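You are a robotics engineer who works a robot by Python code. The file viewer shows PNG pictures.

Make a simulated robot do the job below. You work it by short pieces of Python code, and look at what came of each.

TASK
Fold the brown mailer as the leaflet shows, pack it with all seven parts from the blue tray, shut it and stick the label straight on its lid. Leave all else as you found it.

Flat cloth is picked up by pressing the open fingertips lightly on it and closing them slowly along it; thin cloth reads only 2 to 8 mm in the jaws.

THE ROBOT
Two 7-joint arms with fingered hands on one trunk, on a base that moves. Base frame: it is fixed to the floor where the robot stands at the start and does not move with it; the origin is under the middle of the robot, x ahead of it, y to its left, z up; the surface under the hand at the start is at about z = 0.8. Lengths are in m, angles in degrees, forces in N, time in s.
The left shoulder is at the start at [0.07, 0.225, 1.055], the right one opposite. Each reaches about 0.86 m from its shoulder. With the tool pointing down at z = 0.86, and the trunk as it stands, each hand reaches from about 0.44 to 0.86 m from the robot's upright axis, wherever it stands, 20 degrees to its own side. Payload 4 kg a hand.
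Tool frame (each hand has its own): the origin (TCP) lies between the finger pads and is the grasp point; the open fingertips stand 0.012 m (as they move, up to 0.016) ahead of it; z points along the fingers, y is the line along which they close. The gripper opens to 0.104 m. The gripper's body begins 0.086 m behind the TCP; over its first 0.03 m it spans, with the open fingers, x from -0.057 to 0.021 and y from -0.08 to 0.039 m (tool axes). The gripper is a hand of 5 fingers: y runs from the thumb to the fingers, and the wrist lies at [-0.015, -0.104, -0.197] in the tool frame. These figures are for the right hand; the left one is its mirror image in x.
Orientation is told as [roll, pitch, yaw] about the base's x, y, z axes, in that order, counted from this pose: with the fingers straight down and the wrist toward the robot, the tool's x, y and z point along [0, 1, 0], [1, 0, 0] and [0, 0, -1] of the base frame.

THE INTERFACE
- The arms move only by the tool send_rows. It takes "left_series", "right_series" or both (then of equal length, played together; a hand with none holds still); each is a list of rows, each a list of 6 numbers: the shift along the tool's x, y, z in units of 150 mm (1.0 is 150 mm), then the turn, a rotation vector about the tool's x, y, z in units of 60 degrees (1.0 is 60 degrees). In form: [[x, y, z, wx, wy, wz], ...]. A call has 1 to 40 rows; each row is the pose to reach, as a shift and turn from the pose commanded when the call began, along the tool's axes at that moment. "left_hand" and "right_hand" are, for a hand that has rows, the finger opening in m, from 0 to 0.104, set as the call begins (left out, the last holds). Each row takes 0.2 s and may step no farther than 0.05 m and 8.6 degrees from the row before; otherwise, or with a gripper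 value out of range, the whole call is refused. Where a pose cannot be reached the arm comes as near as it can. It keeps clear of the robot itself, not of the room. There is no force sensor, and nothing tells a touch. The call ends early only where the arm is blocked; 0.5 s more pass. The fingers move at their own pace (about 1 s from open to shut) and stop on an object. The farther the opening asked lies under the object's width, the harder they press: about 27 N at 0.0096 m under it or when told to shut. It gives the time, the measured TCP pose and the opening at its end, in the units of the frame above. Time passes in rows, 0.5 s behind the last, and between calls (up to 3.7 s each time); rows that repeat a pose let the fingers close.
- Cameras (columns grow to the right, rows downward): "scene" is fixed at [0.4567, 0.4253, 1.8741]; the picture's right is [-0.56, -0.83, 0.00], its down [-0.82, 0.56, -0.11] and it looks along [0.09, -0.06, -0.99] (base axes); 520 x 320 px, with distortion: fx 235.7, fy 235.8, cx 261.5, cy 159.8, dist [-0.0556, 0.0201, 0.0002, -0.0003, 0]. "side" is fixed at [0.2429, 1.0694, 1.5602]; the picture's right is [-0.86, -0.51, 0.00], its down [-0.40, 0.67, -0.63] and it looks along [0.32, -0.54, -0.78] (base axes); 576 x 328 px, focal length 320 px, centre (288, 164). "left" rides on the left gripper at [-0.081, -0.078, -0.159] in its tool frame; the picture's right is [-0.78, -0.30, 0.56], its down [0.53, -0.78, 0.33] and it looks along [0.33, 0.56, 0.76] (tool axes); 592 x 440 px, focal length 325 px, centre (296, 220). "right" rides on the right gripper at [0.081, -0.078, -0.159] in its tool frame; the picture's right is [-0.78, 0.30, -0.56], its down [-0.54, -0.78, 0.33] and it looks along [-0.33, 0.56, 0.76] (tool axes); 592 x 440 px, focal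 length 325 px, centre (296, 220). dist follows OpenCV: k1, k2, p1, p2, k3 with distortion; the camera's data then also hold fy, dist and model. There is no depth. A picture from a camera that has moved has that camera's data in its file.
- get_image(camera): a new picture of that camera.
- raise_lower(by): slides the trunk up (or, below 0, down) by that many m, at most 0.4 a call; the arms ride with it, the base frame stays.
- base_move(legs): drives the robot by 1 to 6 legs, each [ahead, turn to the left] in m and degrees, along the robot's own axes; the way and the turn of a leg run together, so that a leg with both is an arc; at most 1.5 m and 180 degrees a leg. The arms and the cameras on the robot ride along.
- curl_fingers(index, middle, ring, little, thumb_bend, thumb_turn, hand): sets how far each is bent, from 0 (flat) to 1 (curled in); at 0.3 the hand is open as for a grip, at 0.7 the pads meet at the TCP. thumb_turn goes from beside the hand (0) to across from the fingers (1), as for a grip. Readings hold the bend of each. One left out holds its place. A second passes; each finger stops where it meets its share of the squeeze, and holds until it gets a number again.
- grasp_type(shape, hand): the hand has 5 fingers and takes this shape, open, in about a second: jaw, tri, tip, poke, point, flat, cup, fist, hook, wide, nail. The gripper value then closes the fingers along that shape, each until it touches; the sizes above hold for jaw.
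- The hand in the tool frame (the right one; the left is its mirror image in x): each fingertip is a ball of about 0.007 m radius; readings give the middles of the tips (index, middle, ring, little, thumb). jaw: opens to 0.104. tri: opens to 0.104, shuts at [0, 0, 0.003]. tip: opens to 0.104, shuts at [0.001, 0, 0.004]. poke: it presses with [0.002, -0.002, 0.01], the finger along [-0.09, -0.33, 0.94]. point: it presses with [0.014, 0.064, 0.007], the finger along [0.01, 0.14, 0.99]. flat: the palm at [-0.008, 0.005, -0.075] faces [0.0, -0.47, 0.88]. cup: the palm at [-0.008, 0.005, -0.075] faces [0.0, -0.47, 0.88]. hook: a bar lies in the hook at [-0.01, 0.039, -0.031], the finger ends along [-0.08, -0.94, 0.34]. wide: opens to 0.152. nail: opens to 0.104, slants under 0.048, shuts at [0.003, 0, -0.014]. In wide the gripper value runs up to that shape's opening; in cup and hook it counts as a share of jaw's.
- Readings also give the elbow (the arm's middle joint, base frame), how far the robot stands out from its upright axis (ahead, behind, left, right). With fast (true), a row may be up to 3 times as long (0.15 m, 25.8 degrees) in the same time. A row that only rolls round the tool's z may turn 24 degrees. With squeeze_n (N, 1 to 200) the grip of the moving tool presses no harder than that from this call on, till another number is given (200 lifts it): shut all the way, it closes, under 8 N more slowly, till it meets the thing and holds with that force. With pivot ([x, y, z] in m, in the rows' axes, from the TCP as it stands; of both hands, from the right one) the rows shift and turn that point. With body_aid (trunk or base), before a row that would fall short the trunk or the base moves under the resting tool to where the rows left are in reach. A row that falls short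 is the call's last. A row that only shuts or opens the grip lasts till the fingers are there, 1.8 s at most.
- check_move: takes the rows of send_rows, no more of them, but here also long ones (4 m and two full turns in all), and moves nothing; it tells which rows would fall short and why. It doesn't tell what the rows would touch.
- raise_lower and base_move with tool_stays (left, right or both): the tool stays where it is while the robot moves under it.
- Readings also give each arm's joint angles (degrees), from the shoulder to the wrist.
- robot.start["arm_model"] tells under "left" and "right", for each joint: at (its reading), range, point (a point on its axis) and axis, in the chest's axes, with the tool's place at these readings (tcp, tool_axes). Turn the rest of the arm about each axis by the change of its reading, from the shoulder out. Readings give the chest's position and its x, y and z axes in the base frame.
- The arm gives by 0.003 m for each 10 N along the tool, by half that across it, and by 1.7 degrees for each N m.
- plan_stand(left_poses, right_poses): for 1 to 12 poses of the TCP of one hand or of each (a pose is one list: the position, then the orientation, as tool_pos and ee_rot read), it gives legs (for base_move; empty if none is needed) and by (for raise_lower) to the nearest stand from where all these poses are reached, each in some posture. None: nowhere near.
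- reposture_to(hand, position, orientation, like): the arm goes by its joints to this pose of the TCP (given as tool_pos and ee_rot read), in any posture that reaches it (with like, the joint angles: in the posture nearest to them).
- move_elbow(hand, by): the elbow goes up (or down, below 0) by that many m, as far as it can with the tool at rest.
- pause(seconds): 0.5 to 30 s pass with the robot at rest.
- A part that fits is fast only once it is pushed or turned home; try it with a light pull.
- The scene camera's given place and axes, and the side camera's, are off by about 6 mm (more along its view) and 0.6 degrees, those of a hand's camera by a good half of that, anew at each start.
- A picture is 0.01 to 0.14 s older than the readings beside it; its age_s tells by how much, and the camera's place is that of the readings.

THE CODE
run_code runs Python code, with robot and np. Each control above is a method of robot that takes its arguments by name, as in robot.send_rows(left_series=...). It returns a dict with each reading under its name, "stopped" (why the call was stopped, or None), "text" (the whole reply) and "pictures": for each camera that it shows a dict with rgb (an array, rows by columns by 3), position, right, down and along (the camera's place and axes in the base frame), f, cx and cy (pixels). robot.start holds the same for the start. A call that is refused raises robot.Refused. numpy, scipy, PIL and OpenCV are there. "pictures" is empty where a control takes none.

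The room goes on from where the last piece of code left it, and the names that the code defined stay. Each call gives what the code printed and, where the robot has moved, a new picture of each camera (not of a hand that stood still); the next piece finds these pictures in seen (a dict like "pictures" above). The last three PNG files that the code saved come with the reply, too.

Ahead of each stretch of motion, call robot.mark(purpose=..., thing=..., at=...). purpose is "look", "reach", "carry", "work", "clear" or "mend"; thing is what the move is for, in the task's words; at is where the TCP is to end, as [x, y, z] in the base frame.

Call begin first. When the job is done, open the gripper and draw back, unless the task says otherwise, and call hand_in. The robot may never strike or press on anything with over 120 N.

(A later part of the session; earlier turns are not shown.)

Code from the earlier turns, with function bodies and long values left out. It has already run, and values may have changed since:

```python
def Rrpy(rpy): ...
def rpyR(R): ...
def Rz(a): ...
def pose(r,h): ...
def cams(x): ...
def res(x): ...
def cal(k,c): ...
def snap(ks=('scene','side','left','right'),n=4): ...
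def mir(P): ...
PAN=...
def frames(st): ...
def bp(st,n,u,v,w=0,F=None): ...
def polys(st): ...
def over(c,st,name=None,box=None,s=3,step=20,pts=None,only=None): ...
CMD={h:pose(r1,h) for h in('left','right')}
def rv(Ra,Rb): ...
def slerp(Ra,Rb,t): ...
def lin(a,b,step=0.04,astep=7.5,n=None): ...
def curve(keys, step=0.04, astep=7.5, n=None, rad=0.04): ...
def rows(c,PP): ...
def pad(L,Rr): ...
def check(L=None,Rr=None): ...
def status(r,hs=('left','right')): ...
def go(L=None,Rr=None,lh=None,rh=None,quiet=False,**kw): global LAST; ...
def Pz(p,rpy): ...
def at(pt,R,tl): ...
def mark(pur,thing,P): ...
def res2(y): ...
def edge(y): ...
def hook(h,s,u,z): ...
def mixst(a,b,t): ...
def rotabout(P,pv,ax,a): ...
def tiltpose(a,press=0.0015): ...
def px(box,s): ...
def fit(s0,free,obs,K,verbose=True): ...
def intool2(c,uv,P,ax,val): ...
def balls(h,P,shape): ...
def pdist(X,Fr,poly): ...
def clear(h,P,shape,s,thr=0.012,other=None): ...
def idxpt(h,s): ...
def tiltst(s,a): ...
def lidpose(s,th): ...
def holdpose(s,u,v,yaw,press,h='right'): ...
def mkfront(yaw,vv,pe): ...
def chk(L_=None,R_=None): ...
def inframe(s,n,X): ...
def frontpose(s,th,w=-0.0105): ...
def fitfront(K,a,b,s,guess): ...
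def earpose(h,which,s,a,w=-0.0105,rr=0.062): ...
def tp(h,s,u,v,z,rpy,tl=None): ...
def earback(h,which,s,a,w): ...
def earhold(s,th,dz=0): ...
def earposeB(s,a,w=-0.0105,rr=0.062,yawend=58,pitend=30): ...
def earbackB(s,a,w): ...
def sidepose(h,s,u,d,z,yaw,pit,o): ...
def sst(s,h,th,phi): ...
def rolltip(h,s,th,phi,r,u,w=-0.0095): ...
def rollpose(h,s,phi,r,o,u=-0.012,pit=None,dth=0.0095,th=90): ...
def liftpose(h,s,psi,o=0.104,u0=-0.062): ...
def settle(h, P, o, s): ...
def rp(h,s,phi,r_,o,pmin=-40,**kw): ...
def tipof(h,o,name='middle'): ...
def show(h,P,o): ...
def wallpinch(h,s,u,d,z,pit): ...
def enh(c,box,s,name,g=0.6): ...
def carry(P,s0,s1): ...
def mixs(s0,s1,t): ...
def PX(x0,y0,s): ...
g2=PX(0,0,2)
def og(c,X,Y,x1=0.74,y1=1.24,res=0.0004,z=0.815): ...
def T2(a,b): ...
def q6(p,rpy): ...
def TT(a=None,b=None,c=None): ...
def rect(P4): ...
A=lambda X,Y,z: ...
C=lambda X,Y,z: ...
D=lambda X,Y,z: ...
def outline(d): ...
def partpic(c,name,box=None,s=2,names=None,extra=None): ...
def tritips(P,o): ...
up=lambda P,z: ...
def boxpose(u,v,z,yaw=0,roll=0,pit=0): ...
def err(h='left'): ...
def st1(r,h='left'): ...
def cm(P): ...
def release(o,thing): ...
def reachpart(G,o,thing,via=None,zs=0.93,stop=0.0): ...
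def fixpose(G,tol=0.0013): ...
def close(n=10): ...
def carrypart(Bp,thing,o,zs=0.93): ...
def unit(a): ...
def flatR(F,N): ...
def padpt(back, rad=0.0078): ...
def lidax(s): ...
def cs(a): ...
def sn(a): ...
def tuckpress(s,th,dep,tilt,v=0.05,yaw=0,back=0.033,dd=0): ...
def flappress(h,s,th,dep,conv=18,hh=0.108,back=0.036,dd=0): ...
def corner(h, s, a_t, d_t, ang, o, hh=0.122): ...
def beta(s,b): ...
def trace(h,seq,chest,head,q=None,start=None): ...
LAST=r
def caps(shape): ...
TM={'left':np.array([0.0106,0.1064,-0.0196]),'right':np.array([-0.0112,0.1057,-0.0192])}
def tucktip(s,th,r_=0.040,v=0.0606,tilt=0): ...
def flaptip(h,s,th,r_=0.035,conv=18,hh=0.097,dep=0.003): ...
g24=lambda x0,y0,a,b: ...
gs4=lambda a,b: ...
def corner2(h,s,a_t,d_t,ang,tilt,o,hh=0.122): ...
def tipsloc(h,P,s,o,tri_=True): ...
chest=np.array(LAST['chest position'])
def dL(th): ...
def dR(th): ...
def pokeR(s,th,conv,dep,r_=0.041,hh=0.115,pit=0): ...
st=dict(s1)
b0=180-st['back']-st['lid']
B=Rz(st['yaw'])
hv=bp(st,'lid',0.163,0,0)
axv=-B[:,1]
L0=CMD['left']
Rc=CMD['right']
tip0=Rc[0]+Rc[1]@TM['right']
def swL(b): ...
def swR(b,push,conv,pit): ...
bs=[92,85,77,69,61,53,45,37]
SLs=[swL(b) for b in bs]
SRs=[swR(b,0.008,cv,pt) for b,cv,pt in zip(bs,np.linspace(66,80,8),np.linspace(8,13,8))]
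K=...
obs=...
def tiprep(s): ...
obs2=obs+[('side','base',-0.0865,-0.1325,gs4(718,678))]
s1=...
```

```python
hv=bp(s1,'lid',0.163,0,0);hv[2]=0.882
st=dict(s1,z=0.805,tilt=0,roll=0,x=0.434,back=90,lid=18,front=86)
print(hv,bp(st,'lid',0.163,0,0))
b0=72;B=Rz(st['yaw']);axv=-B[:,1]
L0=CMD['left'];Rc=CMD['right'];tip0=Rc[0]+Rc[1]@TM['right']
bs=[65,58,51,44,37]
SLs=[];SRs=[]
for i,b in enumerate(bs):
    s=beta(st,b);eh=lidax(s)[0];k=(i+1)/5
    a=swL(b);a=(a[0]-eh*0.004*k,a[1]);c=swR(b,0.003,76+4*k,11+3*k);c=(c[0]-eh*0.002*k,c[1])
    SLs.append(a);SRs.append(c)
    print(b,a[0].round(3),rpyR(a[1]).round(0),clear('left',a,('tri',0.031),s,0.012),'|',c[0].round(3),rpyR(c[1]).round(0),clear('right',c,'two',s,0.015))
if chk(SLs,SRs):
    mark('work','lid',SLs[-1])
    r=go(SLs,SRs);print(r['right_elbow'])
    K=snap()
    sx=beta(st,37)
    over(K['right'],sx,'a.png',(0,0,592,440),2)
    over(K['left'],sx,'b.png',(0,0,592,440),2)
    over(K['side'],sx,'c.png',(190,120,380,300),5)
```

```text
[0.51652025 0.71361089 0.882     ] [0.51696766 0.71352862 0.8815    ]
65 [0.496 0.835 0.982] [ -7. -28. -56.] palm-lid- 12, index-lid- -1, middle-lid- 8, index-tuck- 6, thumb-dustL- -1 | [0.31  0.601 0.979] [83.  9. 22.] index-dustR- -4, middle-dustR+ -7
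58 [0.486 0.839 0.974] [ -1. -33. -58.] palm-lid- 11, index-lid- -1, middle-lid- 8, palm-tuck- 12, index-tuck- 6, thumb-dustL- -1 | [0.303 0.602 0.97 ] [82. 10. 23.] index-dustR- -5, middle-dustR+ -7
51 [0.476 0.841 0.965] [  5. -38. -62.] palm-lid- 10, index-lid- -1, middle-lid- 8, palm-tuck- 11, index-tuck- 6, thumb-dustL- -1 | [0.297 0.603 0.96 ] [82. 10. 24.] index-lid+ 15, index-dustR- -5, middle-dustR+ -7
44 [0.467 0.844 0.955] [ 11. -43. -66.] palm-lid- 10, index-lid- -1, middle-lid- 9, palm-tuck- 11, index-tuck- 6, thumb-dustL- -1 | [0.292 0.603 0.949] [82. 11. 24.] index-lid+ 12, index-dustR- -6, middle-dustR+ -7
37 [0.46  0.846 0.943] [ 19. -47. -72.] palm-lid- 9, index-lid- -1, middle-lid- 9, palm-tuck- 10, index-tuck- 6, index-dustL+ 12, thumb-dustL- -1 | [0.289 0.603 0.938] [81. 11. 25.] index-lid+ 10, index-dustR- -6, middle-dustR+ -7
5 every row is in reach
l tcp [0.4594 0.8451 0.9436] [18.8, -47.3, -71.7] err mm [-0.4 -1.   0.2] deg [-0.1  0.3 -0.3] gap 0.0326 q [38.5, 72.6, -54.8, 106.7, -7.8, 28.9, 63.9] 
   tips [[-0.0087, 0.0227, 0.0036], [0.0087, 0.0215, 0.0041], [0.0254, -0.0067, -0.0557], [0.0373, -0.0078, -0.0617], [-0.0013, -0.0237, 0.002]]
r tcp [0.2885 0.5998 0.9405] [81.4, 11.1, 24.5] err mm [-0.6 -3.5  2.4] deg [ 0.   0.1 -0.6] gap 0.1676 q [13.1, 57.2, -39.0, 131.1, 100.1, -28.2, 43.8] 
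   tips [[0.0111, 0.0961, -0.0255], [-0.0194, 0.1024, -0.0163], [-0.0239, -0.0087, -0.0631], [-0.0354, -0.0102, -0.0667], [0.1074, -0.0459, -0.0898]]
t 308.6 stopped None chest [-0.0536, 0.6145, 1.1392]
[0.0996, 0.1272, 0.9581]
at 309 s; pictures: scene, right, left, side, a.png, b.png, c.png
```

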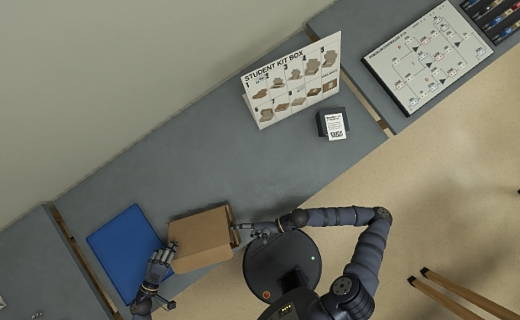

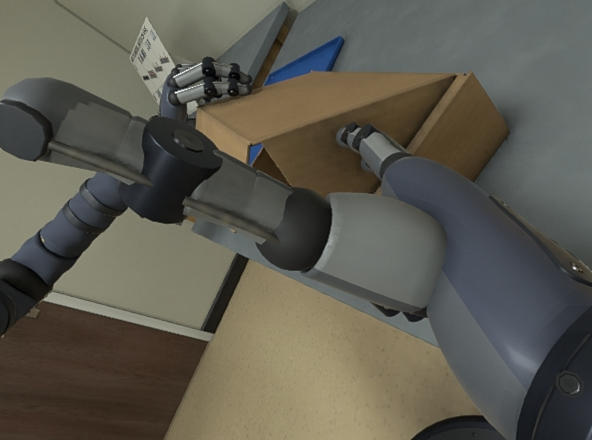

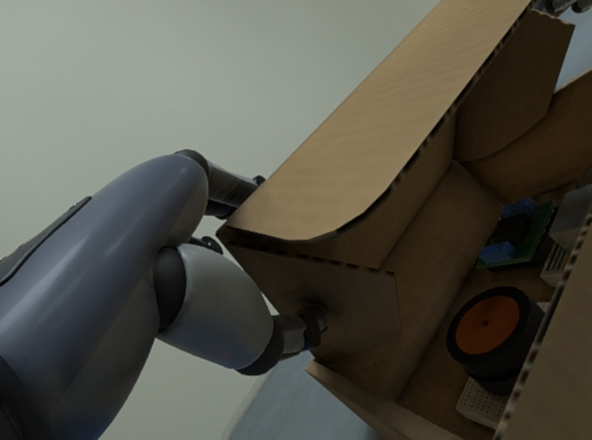

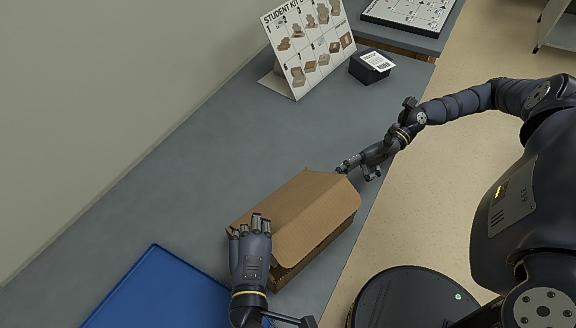

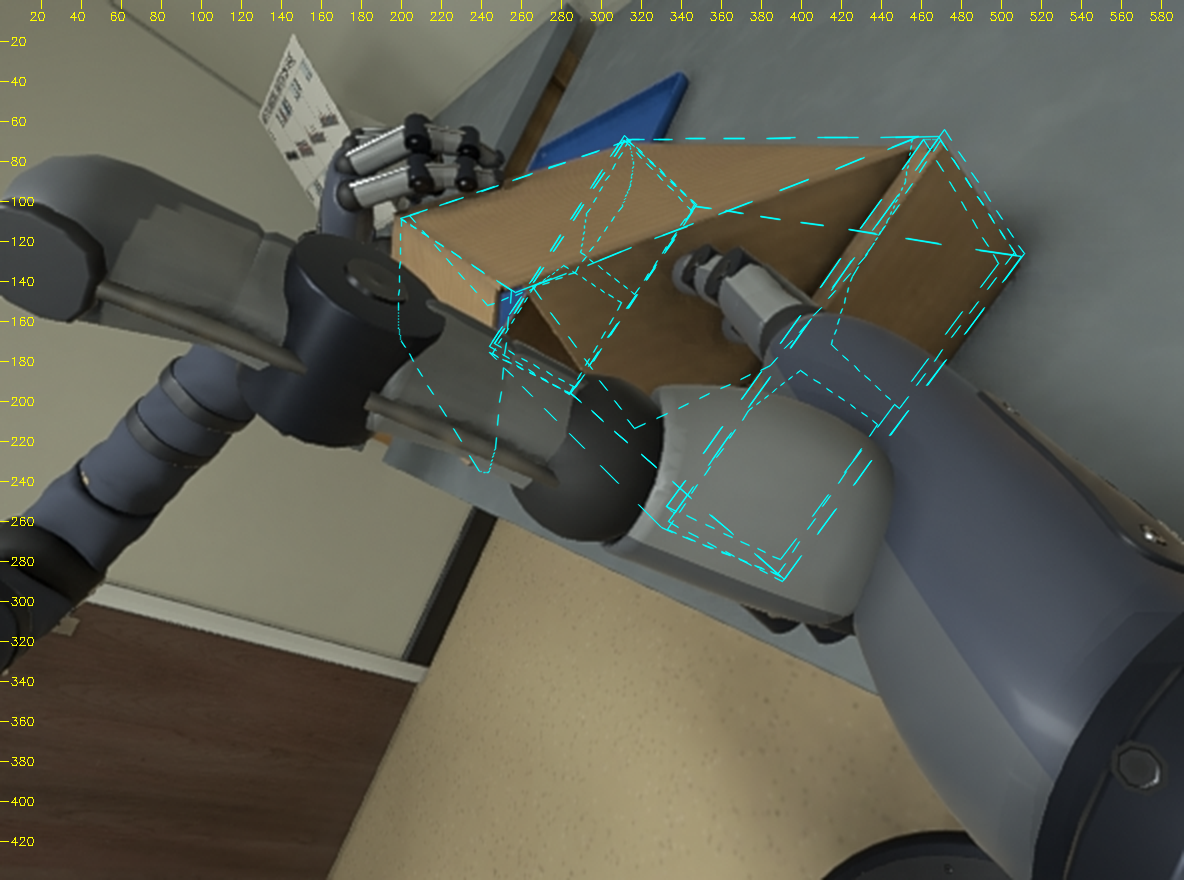

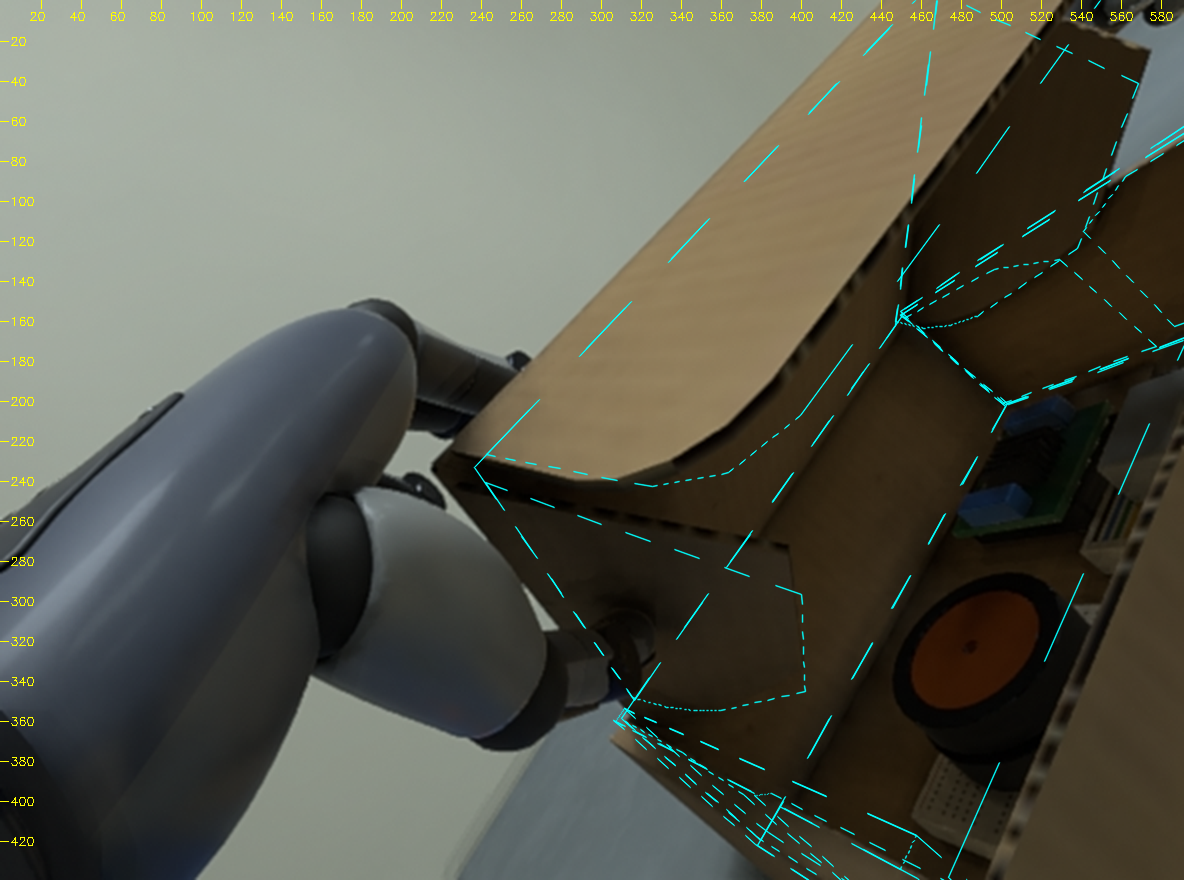

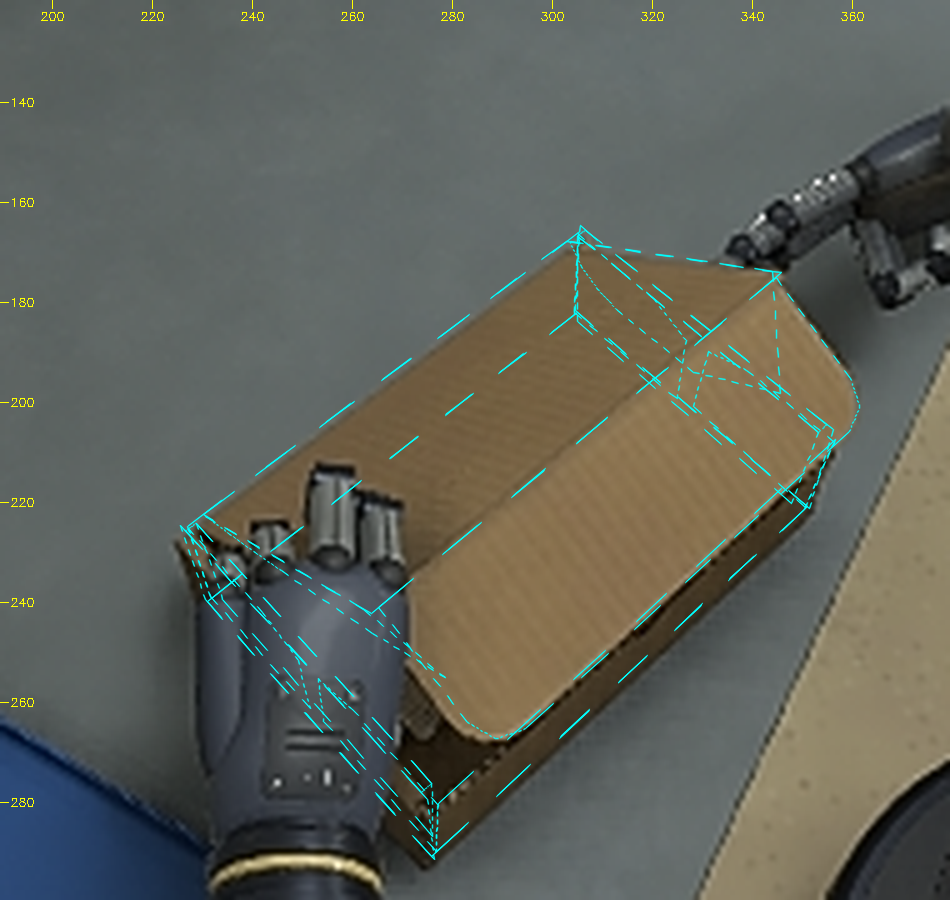

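```python
K15=K
gs5=lambda a,b:(190+a/5-0.5,120+b/5-0.5)
obs=[('side','lid',0.331,-0.121,gs5(779,272)),('side','lid',0.163,-0.121,gs5(572,247)),('side','base',-0.0865,0.1325,gs5(428,868)),('side','base',-0.0865,-0.1325,gs5(812,512)),('side','outL',0.088,0.2135,gs5(175,542)),('side','tuck',0.399,0.111,gs5(480,737)),('side','tuck',0.399,-0.111,gs5(860,402)),
     ('right','lid',0.331,-0.121,g2(500,290)),('right','lid',0.331,0.121,g2(392,219)),('right','lid',0.163,-0.121,g2(912,149)),('right','lid',0.163,0.121,g2(622,143)),('right','outR',0.088,-0.2135,g2(940,147)),('right','base',0.0865,-0.1325,g2(1018,264)),
     ('left','dustL',0.301,0.19,g2(790,545)),('left','lid',0.331,0.121,g2(436,466)),('left','tuck',0.399,0.111,g2(672,466)),('left','dustR',0.301,-0.19,g2(1148,49)),('left','base',0.0865,-0.1265,g2(1006,406)),('left','outL',0.088,0.2135,g2(612,740))]
s1=fit(dict(beta(st,39),x=st['x']-0.005),{'x':0.01,'y':0.008,'yaw':2,'lid':10,'dustL':10,'dustR':15,'back':3,'tuck':3},obs,K)
print('beta',180-s1['back']-s1['lid']);tiprep(s1)
print(np.array([bp(s1,'base',a,b) for a,b in PAN['base'][3]]).round(4))
over(K['right'],s1,'a.png',(0,0,592,440),2)
over(K['left'],s1,'b.png',(0,0,592,440),2)
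over(K['side'],s1,'c.png',(190,120,380,300),5)
```

```text
{'x': 0.4313, 'y': 0.742, 'yaw': -17.1, 'lid': 51.0, 'dustL': 117.9, 'dustR': 85.2, 'back': 89.9, 'tuck': 65.7} res [0.2 0.6 0.6 1.6 4.1 1.8 1.4 1.3 2.  1.7 1.7 4.1 2.2 1.9 2.6 0.8 0.4 1.4
 5. ]
beta 39.07273827010756
left [([0.2754, 0.1329, 0.0328], [0.2754, 0.0865, -0.0048]), ([0.2669, 0.1477, -0.011], [0.2669, 0.1182, 0.0288])]
right [([0.2699, -0.1377, -0.0086], [0.2699, -0.131, 0.0159]), ([0.2519, -0.1641, -0.0029], [0.2519, -0.1275, 0.0427])]
[[0.3097 0.6407 0.805 ]
 [0.475  0.5899 0.805 ]
 [0.5529 0.8432 0.805 ]
 [0.3875 0.894  0.805 ]]
at 309 s; pictures: a.png, b.png, c.png
```

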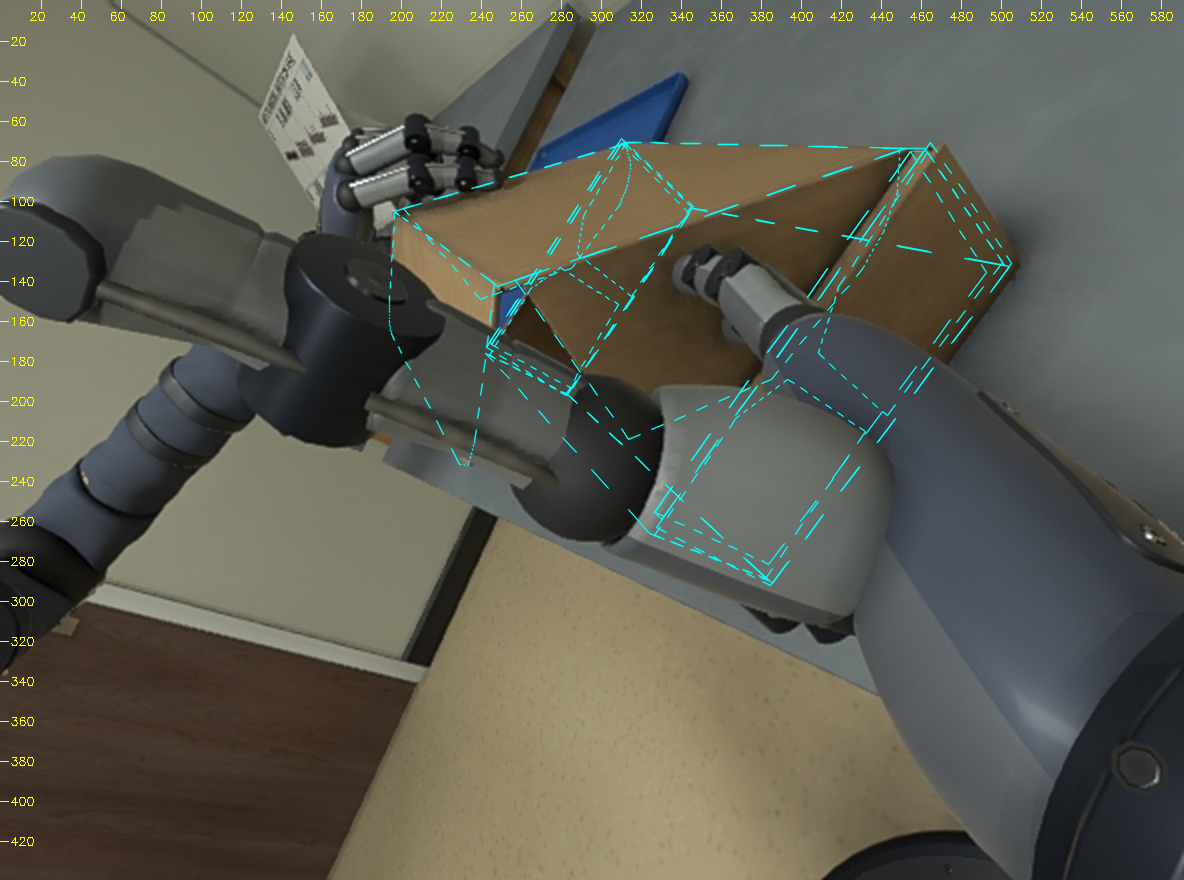

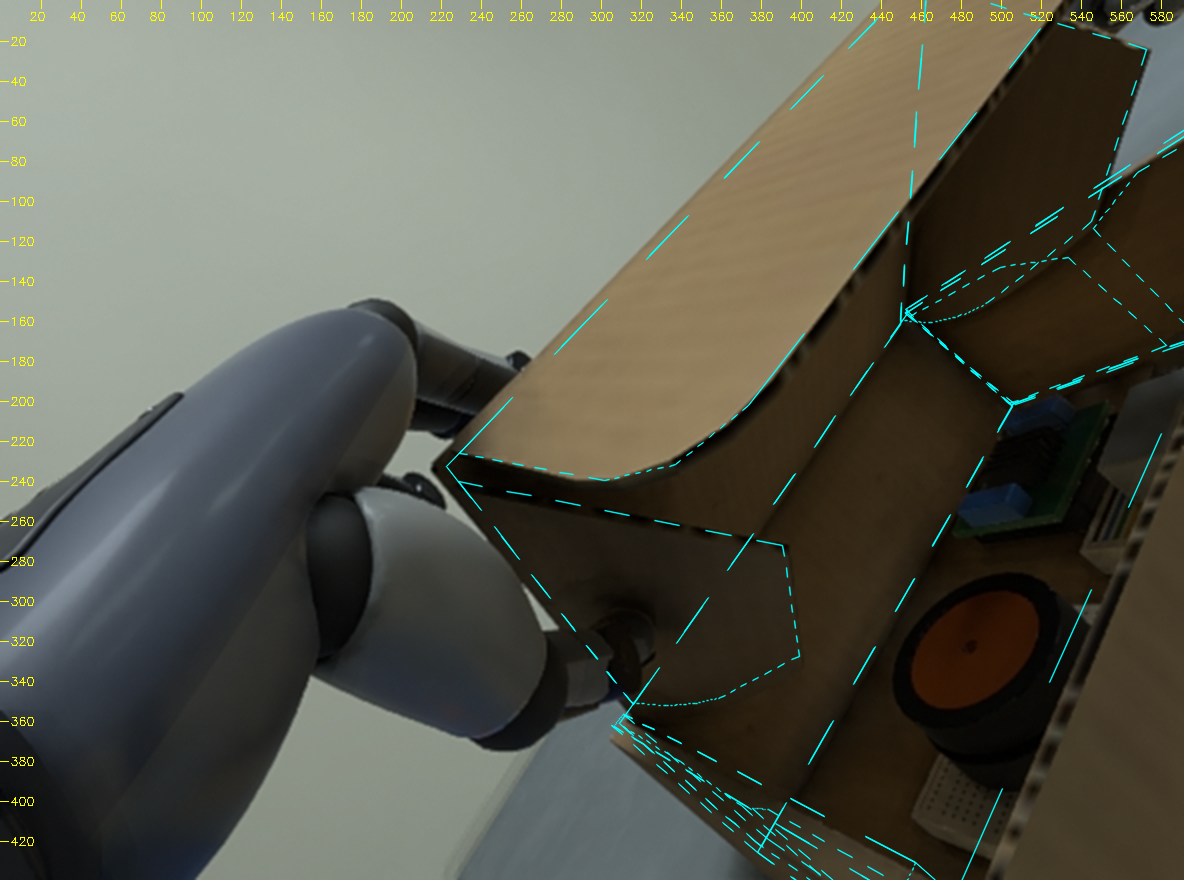

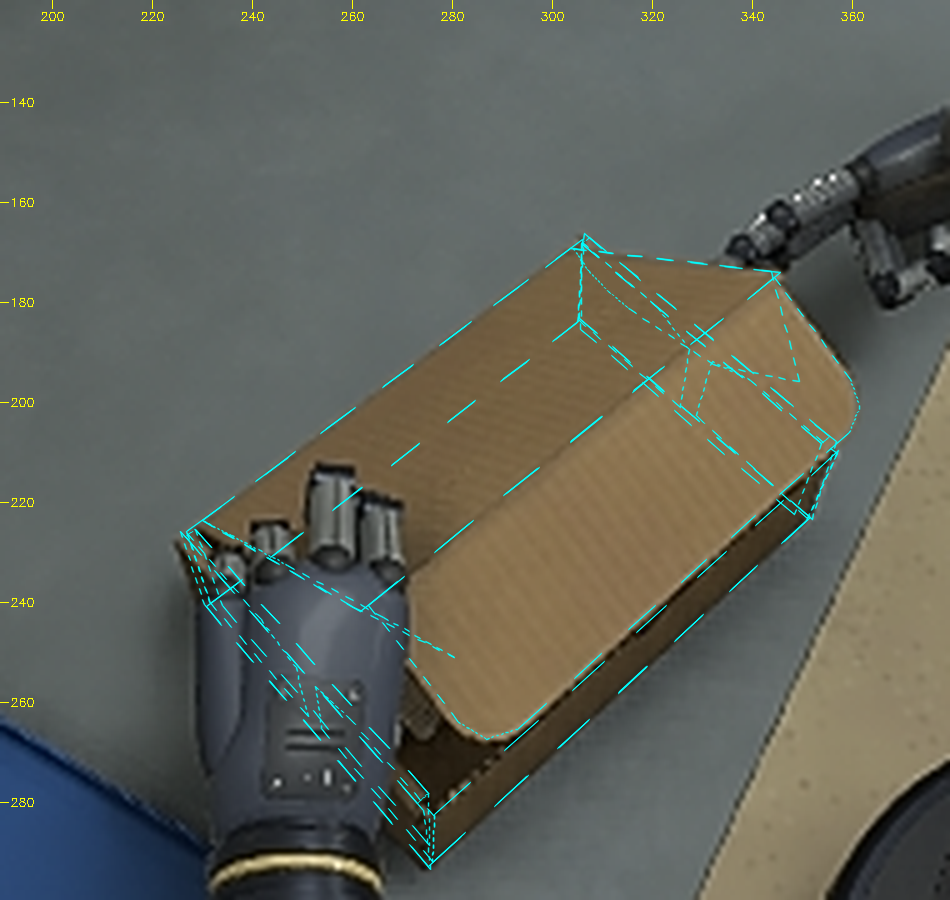

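```python
st=dict(s1);B=Rz(st['yaw']);eu,evv=B[:,0],B[:,1]
def fpinch(s,a_t,d_t,ang,tilt,o,v=-0.02):
    eh,ev,ed=lidax(s);ea=-eh
    z=(ea*cs(ang)+ed*sn(ang))*cs(tilt)+ev*sn(tilt);y=ea*sn(ang)-ed*cs(ang);R=np.c_[np.cross(y,z),y,z]
    return at(bp(s,'lid',0.331,v,0)+ea*a_t+ed*d_t,R,tipof('right',o,'thumb'))
def jawtips(P,s,o):
    T=np.array([[0.006,o/2+0.007,0.004],[-0.011,o/2+0.007,0.004],[-0.027,o/2+0.008,0],[0,-(o/2+0.008),0.0028]])
    L=np.array([inframe(s,'lid',P[0]+P[1]@t) for t in T]);return np.c_[0.331-L[:,0],L[:,2],L[:,1]].round(4).tolist()
def backstop(s,gap=0.002,v=-0.02,pit=-10,z=0.048,yw=4):
    return (bp(s,'base',0.0865+0.003+0.013+gap,v,z),Rrpy([0,pit,s['yaw']-90+yw]))
sh=dict(st,x=st['x']-0.002,y=st['y']-0.007,dustL=100)
FP=fpinch(sh,-0.032,0.042,40,25,0.055)
print(rpyR(FP[1]).round(0),FP[0],jawtips(FP,sh,0.055),clear('right',FP,0.055,sh,0.015,other=('left',CMD['left'],('tri',0.031))))
pre=(FP[0]-FP[1][:,2]*0.035,FP[1])
c=CMD['right'];r1=(c[0]-evv*0.012,c[1]);r2=(c[0]-evv*0.04+[0,0,0.012],c[1])
k=(np.array([0.315,0.63,1.02]),slerp(c[1],FP[1],0.55))
mv=[r1]+curve([r1,r2,k,pre],step=0.04,rad=0.03)
for P in mv: print(P[0].round(3),rpyR(P[1]).round(0),clear('right',P,'two',sh,0.015),'|',clear('right',P,0.104,sh,0.015),'|',clear('right',P,0.07,sh,0.015,other=('left',CMD['left'],('tri',0.031))))
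low=[fpinch(beta(sh,b),-0.002,0.042,40,25,0.055) for b in(39,33,27,20)]
chk(None,mv+lin(pre,FP)+low)
BS=backstop(sh);print(BS[0],clear('left',BS,('tri',0.085),sh,0.02,other=('right',low[0],0.055)))
print(trace('right',[pre,FP]+low,chest,3.0,start=CMD['right']))
print(trace('left',[BS],chest,3.0,start=CMD['left']))
```

```text
[ 25. -11. -17.] [0.364943   0.7325829  0.98417583] [[0.0119, -0.0126, -0.0141], [0.0174, -0.0079, -0.0295], [0.0204, -0.0067, -0.0457], [-0.032, 0.042, -0.02]] index-lid- 2, middle-lid- -3, ring-lid- -5, little-lid- -1, index-tuck+ 10, middle-tuck+ 14, little-tuck+ 9, thumb-tuck- -1
[0.286 0.592 0.938] [81. 11. 25.] index-lid+ 13, index-dustR- -2, middle-dustR- -8 | index-dustR- 2, middle-dustR- 5, ring-dustR- 11, ring-outR- 12, ring-stpR- 12 | index-dustR- 14, middle-dustR- 14
[0.282 0.574 0.955] [78. 11. 23.] middle-dustR- 15 |  | 
[0.287 0.582 0.968] [72. 11. 18.] middle-dustR- 14 |  | 
[0.294 0.593 0.98 ] [66. 10. 13.] middle-lid- 13, middle-dustR- 13 | index-lid+ 14, index-dustR- 10 | 
[0.3   0.604 0.993] [61.  9.  9.]  | index-lid- 4, middle-lid+ 12, index-tuck+ 10, index-dustR- 4, middle-dustR- 9 | index-lid+ 9, index-tuck- 12, index-dustR- 11, middle-dustR- 14
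[0.307 0.616 1.004] [55.  7.  4.]  | index-lid- 10, middle-lid- 5, index-tuck- 12, middle-tuck+ 14, index-dustR- 11, middle-dustR- 5, ring-dustR- 14 | index-lid- 6, middle-lid+ 7, index-tuck- 7, middle-tuck+ 10, index-dustR- 11, middle-dustR- 7
[0.314 0.629 1.013] [50.  5.  0.]  | middle-lid- 12, ring-lid- 12, middle-dustR- 13, ring-dustR- 12 | index-lid- 14, middle-lid- 2, ring-lid- 9, index-tuck- 14, middle-tuck- 4, ring-tuck+ 14, middle-dustR- 5, ring-dustR- 8
[0.321 0.645 1.018] [44.  2. -4.]  |  | middle-lid- 9, ring-lid- 5, middle-tuck- 9, ring-tuck- 8, middle-dustR+ 15, ring-dustR- 5
[0.33  0.663 1.018] [39. -1. -8.]  |  | middle-lid- 13, ring-lid- 9, middle-tuck- 14, ring-tuck- 11, ring-dustR+ 14
[0.338 0.682 1.017] [ 34.  -4. -11.]  |  | ring-lid- 14, ring-tuck- 15
[0.346 0.701 1.016] [ 30.  -7. -14.]  |  | 
[0.355 0.72  1.015] [ 25. -11. -17.]  |  | 
17 right hand would fall short: row 4, 5, 6, 7, 8, 9, 10, 11, 12, 13, 14, 15, 16, 17 (row 4: joint 4 at its end (1 is at the shoulder); short by 0.005 m and 2.0 degrees; another posture of the arm reaches the last pose; with body_aid the robot looks for a place from which the rows are in reach)
[0.52328562 0.68517493 0.853     ] index-back- 3, thumb-back- -0, index-lid- 3, thumb-lid- -0
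[(array([  92.,    5.,  -86.,  127.,   43., -113.,  136.]), np.float64(0.0), array([0.36, 0.4 , 1.15])), (array([  89.,    4.,  -91.,  124.,   38., -110.,  137.]), np.float64(0.0), array([0.36, 0.41, 1.14])), (array([  88.,    7.,  -94.,  122.,   35., -105.,  135.]), np.float64(0.0), array([0.36, 0.39, 1.13])), (array([  88.,    3.,  -99.,  123.,   29., -109.,  139.]), np.float64(0.0), array([0.36, 0.41, 1.12])), (array([  87.,   -0., -105.,  123.,   24., -113.,  141.]), np.float64(0.0), array([0.36, 0.43, 1.12])), (array([  96.,   -9., -118.,  121.,   28., -113.,  155.]), np.float64(0.0), array([0.35, 0.48, 1.16]))]
[(array([ 79.,  23., -91.,  60., -49.,  68.,  98.]), np.float64(0.0), array([0.3 , 0.97, 1.08]))]
at 309 s; pictures: scene, side
```

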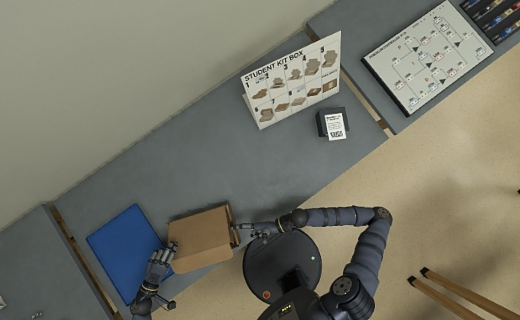

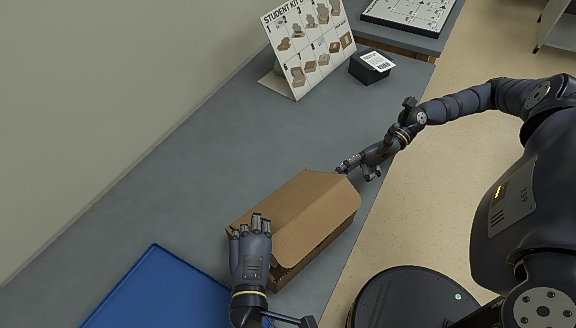

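```python
from scipy.optimize import brentq
def fpinch2(s,a_t,d_t,psi,roll,o,v=-0.035,dz=-0.009):
    eh,ev,ed=lidax(s);p=bp(s,'lid',0.331,v,0)-eh*a_t+ed*d_t
    mk=lambda pit:at(p,Rrpy([roll,pit,s['yaw']+psi]),tipof('right',o,'thumb'))
    pit=brentq(lambda q:max(t[1] for t in jawtips(mk(q),s,o)[:3])-dz,-70,30)
    return mk(pit)
c=CMD['right']
for psi,roll,o in[(30,0,0.068),(40,0,0.075),(40,10,0.075),(50,10,0.085)]:
    FP=fpinch2(sh,-0.032,0.042,psi,roll,o)
    low=[fpinch2(beta(sh,b),-0.002,0.042,psi,roll,o) for b in(39,33,27,20)]
    print('---',psi,roll,o,rpyR(FP[1]).round(0),rpyR(low[0][1]).round(0),rpyR(low[-1][1]).round(0),jawtips(FP,sh,o),jawtips(low[-1],beta(sh,20),o))
    print(clear('right',FP,o,sh,0.012,other=('left',CMD['left'],('tri',0.031))))
    pre=(FP[0]-FP[1][:,2]*0.035,FP[1])
    r1=(c[0]-evv*0.012,c[1]);r2=(c[0]-evv*0.04+[0.008,0,0.015],c[1])
    k=(np.array([0.35,0.62,1.035]),Rz(14)@slerp(c[1],FP[1],0.5))
    mv=[r1]+curve([r1,r2,k,pre],step=0.04,rad=0.03)
    print([x for P in mv[2:] for x in (clear('right',P,0.104,sh,0.008),clear('right',P,o+0.012,sh,0.008)) if x])
    chk(None,mv+lin(pre,FP)+low)
    print([t[0] for t in trace('right',[r2,k,pre,FP]+low,chest,3.0,start=CMD['right'])])
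```

```text
--- 30 0 0.068 [ 0. -8. 13.] [ 0. -8. 13.] [  0. -23.  13.] [[0.0147, -0.009, 0.0114], [0.0213, -0.0143, -0.0033], [0.0252, -0.0228, -0.017], [-0.032, 0.042, -0.035]] [[0.0471, -0.009, 0.0087], [0.0551, -0.0119, -0.0061], [0.0607, -0.0183, -0.0202], [-0.002, 0.042, -0.035]]
index-lid- -2, middle-lid- 3, ring-lid- 11, index-tuck+ 9, thumb-tuck- -1
['index-lid- 3, index-dustR- 3, middle-dustR- 7', 'index-dustR- 7', 'middle-lid- 4, ring-lid- 7, middle-dustR- 4, ring-dustR- 7', 'index-lid- 5, middle-lid- 4, index-tuck- 8, index-dustR- 6, middle-dustR- 4']
19 every row is in reach
[array([  6.,  62., -29., 132., 112., -31.,  34.]), array([ 59.,  41., -45., 128.,  79., -73.,  64.]), array([  85.,    2.,  -75.,  116.,   45., -110.,   89.]), array([  82.,    3.,  -80.,  116.,   41., -107.,   90.]), array([  81.,    6.,  -82.,  115.,   39., -103.,   88.]), array([  80.,    6.,  -86.,  118.,   32., -104.,   92.]), array([  79.,    5.,  -91.,  120.,   25., -104.,   95.]), array([  77.,    4.,  -97.,  121.,   17., -106.,   99.])]
--- 40 0 0.075 [ 0. -9. 23.] [ 0. -9. 23.] [ -0. -22.  23.] [[0.0095, -0.009, 0.0268], [0.0179, -0.0159, 0.0138], [0.0235, -0.0257, 0.0017], [-0.032, 0.042, -0.035]] [[0.0439, -0.009, 0.0236], [0.0541, -0.0127, 0.0106], [0.062, -0.0199, -0.002], [-0.002, 0.042, -0.035]]
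index-lid- -2, middle-lid- 5, index-tuck+ 5, thumb-tuck- -1
['index-lid- 2, index-dustR- 2, middle-dustR- 6', 'index-lid+ 6, index-dustR- 5', 'middle-lid- 2, ring-lid- 5, middle-dustR- 3, ring-dustR- 5', 'index-lid- 5, middle-lid- 2, index-tuck- 7, index-dustR- 7, middle-dustR- 1, ring-dustR- 8']
19 every row is in reach
[array([  6.,  62., -29., 132., 112., -31.,  34.]), array([ 58.,  42., -44., 127.,  83., -70.,  56.]), array([  83.,    5.,  -74.,  118.,   44., -104.,   80.]), array([  80.,    6.,  -78.,  118.,   39., -100.,   80.]), array([ 79.,   9., -80., 116.,  37., -96.,  78.]), array([ 77.,   9., -83., 119.,  30., -96.,  82.]), array([ 75.,   9., -87., 122.,  23., -96.,  85.]), array([ 73.,   9., -93., 123.,  14., -96.,  88.])]
--- 40 10 0.075 [10. -9. 23.] [10. -9. 23.] [ 10. -21.  23.] [[0.0093, -0.009, 0.0269], [0.0198, -0.0137, 0.0143], [0.0277, -0.0218, 0.0023], [-0.032, 0.042, -0.035]] [[0.0437, -0.009, 0.0237], [0.0555, -0.0104, 0.0115], [0.0653, -0.0155, -0.0007], [-0.002, 0.042, -0.035]]
index-lid- -2, middle-lid- 2, ring-lid- 11, index-tuck+ 5, thumb-tuck- -0
['index-lid- 3, middle-lid- 1, index-dustR- 4, middle-dustR- 0, ring-dustR- 8', 'index-lid- 2, middle-lid+ 6, index-tuck+ 7, index-dustR- 2, middle-dustR- 5', 'middle-lid- 7, ring-lid- 6, middle-dustR- 8, ring-dustR- 6']
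17 every row is in reach
[array([  6.,  62., -29., 132., 112., -31.,  34.]), array([ 55.,  43., -43., 125.,  86., -67.,  54.]), array([ 77.,  11., -69., 122.,  43., -97.,  79.]), array([ 74.,  11., -73., 121.,  38., -94.,  80.]), array([ 72.,  14., -74., 119.,  37., -89.,  77.]), array([ 70.,  14., -77., 122.,  29., -88.,  80.]), array([ 68.,  15., -81., 124.,  21., -87.,  82.]), array([ 65.,  16., -86., 126.,  12., -86.,  84.])]
--- 50 10 0.085 [ 10. -11.  33.] [ 10. -11.  33.] [ 10. -20.  33.] [[0.002, -0.009, 0.0443], [0.014, -0.015, 0.0339], [0.0234, -0.0243, 0.0239], [-0.032, 0.042, -0.035]] [[0.0388, -0.009, 0.041], [0.0524, -0.011, 0.031], [0.0641, -0.0168, 0.0208], [-0.002, 0.042, -0.035]]
index-lid- -1, middle-lid- 4, index-tuck- 0, thumb-tuck- 0
['index-lid- 2, middle-lid- 0, index-tuck+ 8, index-dustR- 3, middle-dustR- -1, ring-dustR- 6', 'index-lid- 1, middle-lid+ 3, index-tuck+ 6, index-dustR- 2, middle-dustR- 1, ring-dustR- 8', 'ring-lid- 6, ring-dustR- 7', 'middle-lid- 8, ring-lid- 5, ring-dustR- 5']
17 every row is in reach
[array([  6.,  62., -29., 132., 112., -31.,  34.]), array([ 54.,  43., -43., 123.,  91., -65.,  46.]), array([ 75.,  13., -67., 121.,  45., -89.,  69.]), array([ 72.,  13., -71., 120.,  40., -86.,  69.]), array([ 70.,  15., -71., 118.,  39., -81.,  66.]), array([ 67.,  16., -74., 121.,  32., -80.,  68.]), array([ 64.,  17., -76., 122.,  26., -78.,  70.]), array([ 61.,  18., -79., 124.,  18., -75.,  71.])]
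at 309 s; pictures: scene, side
```

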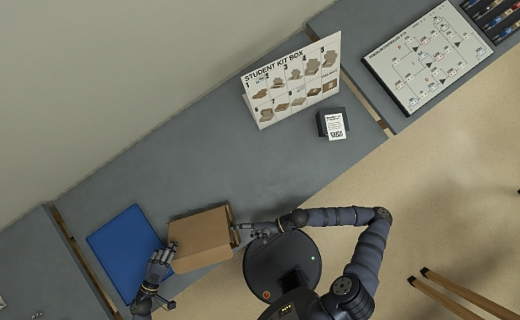

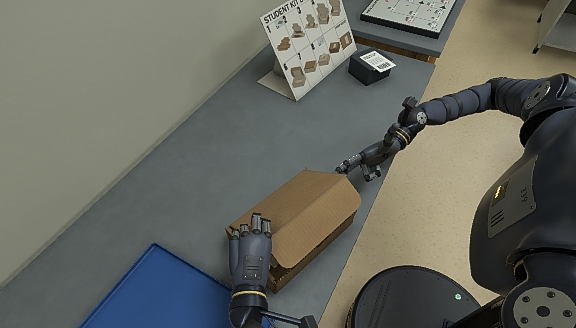

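```python
PSI,RL,OO=30,6,0.078
FP=fpinch2(sh,-0.034,0.042,PSI,RL,OO)
print(rpyR(FP[1]).round(0),jawtips(FP,sh,OO))
pre=(FP[0]-FP[1][:,2]*0.03,FP[1])
c=CMD['right']
r1=(c[0]-evv*0.010,c[1]);r2=(c[0]-evv*0.035+[0.005,0,0.012],c[1])
k0=(r2[0]+[0.02,0,0.07],Rz(6)@slerp(c[1],FP[1],0.22))
k=(np.array([0.345,0.64,1.05]),Rz(12)@slerp(c[1],FP[1],0.6))
mv=curve([r2,k0,k,pre],step=0.045,rad=0.03)
print([x for P in mv for x in (clear('right',P,0.104,sh,0.012),clear('right',P,OO,sh,0.012,other=('left',CMD['left'],('tri',0.031))),clear('right',P,'two',sh,0.012)) if x])
low=[fpinch2(beta(sh,b),-0.002,0.042,PSI,RL,OO) for b in(39,33,27,20)]
if chk(None,[r1,r2]+mv+lin(pre,FP)+low):
    mark('clear','right dust flap',r2)
    r=go(None,[r1,r2],quiet=True)
    mark('reach','tuck flap of the lid',FP)
    r=go(None,mv,rh=OO);print(r['right_bend'],r['right_elbow'])
    K=snap()
    over(K['right'],sh,'a.png',(0,0,592,440),2)
    over(K['left'],sh,'b.png',(0,0,592,440),2)
    over(K['side'],sh,'c.png',(190,120,380,300),5)
```

```text
[ 6. -2. 13.] [[0.0244, -0.009, 0.0168], [0.0321, -0.013, 0.0021], [0.0376, -0.0205, -0.0115], [-0.034, 0.042, -0.035]]
[]
18 every row is in reach
l tcp [0.4602 0.8457 0.9417] [18.7, -47.3, -71.7] err mm [ 0.4 -0.4 -1.7] deg [-0.1  0.3 -0.3] gap 0.0309 q [38.6, 72.3, -55.2, 106.3, -7.6, 29.0, 63.5] 
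   tips [[-0.0092, 0.022, 0.0038], [0.0087, 0.0215, 0.0041], [0.0254, -0.0067, -0.0557], [0.0373, -0.0078, -0.0617], [-0.0002, -0.0235, 0.0034]]
r tcp [0.3716 0.7369 1.0104] [6.1, -2.1, 12.9] err mm [-0.3  0.1 -0.1] deg [ 0.1  0.  -0. ] gap 0.0787 q [88.5, 7.8, -77.4, 114.9, 53.8, -99.0, 91.8] 
   tips [[0.0054, 0.0462, 0.0039], [-0.0112, 0.0464, 0.0036], [-0.0268, 0.0471, 0.0013], [-0.043, 0.0466, -0.0141], [0.0003, -0.0471, 0.0027]]
t 313.0 stopped None chest [-0.0528, 0.6153, 1.14]
[0.4, 0.4, 0.4, 0.41, 0.4, 0.99] [0.3581, 0.3849, 1.1366]
at 313 s; pictures: scene, right, side, a.png, b.png, c.png
```

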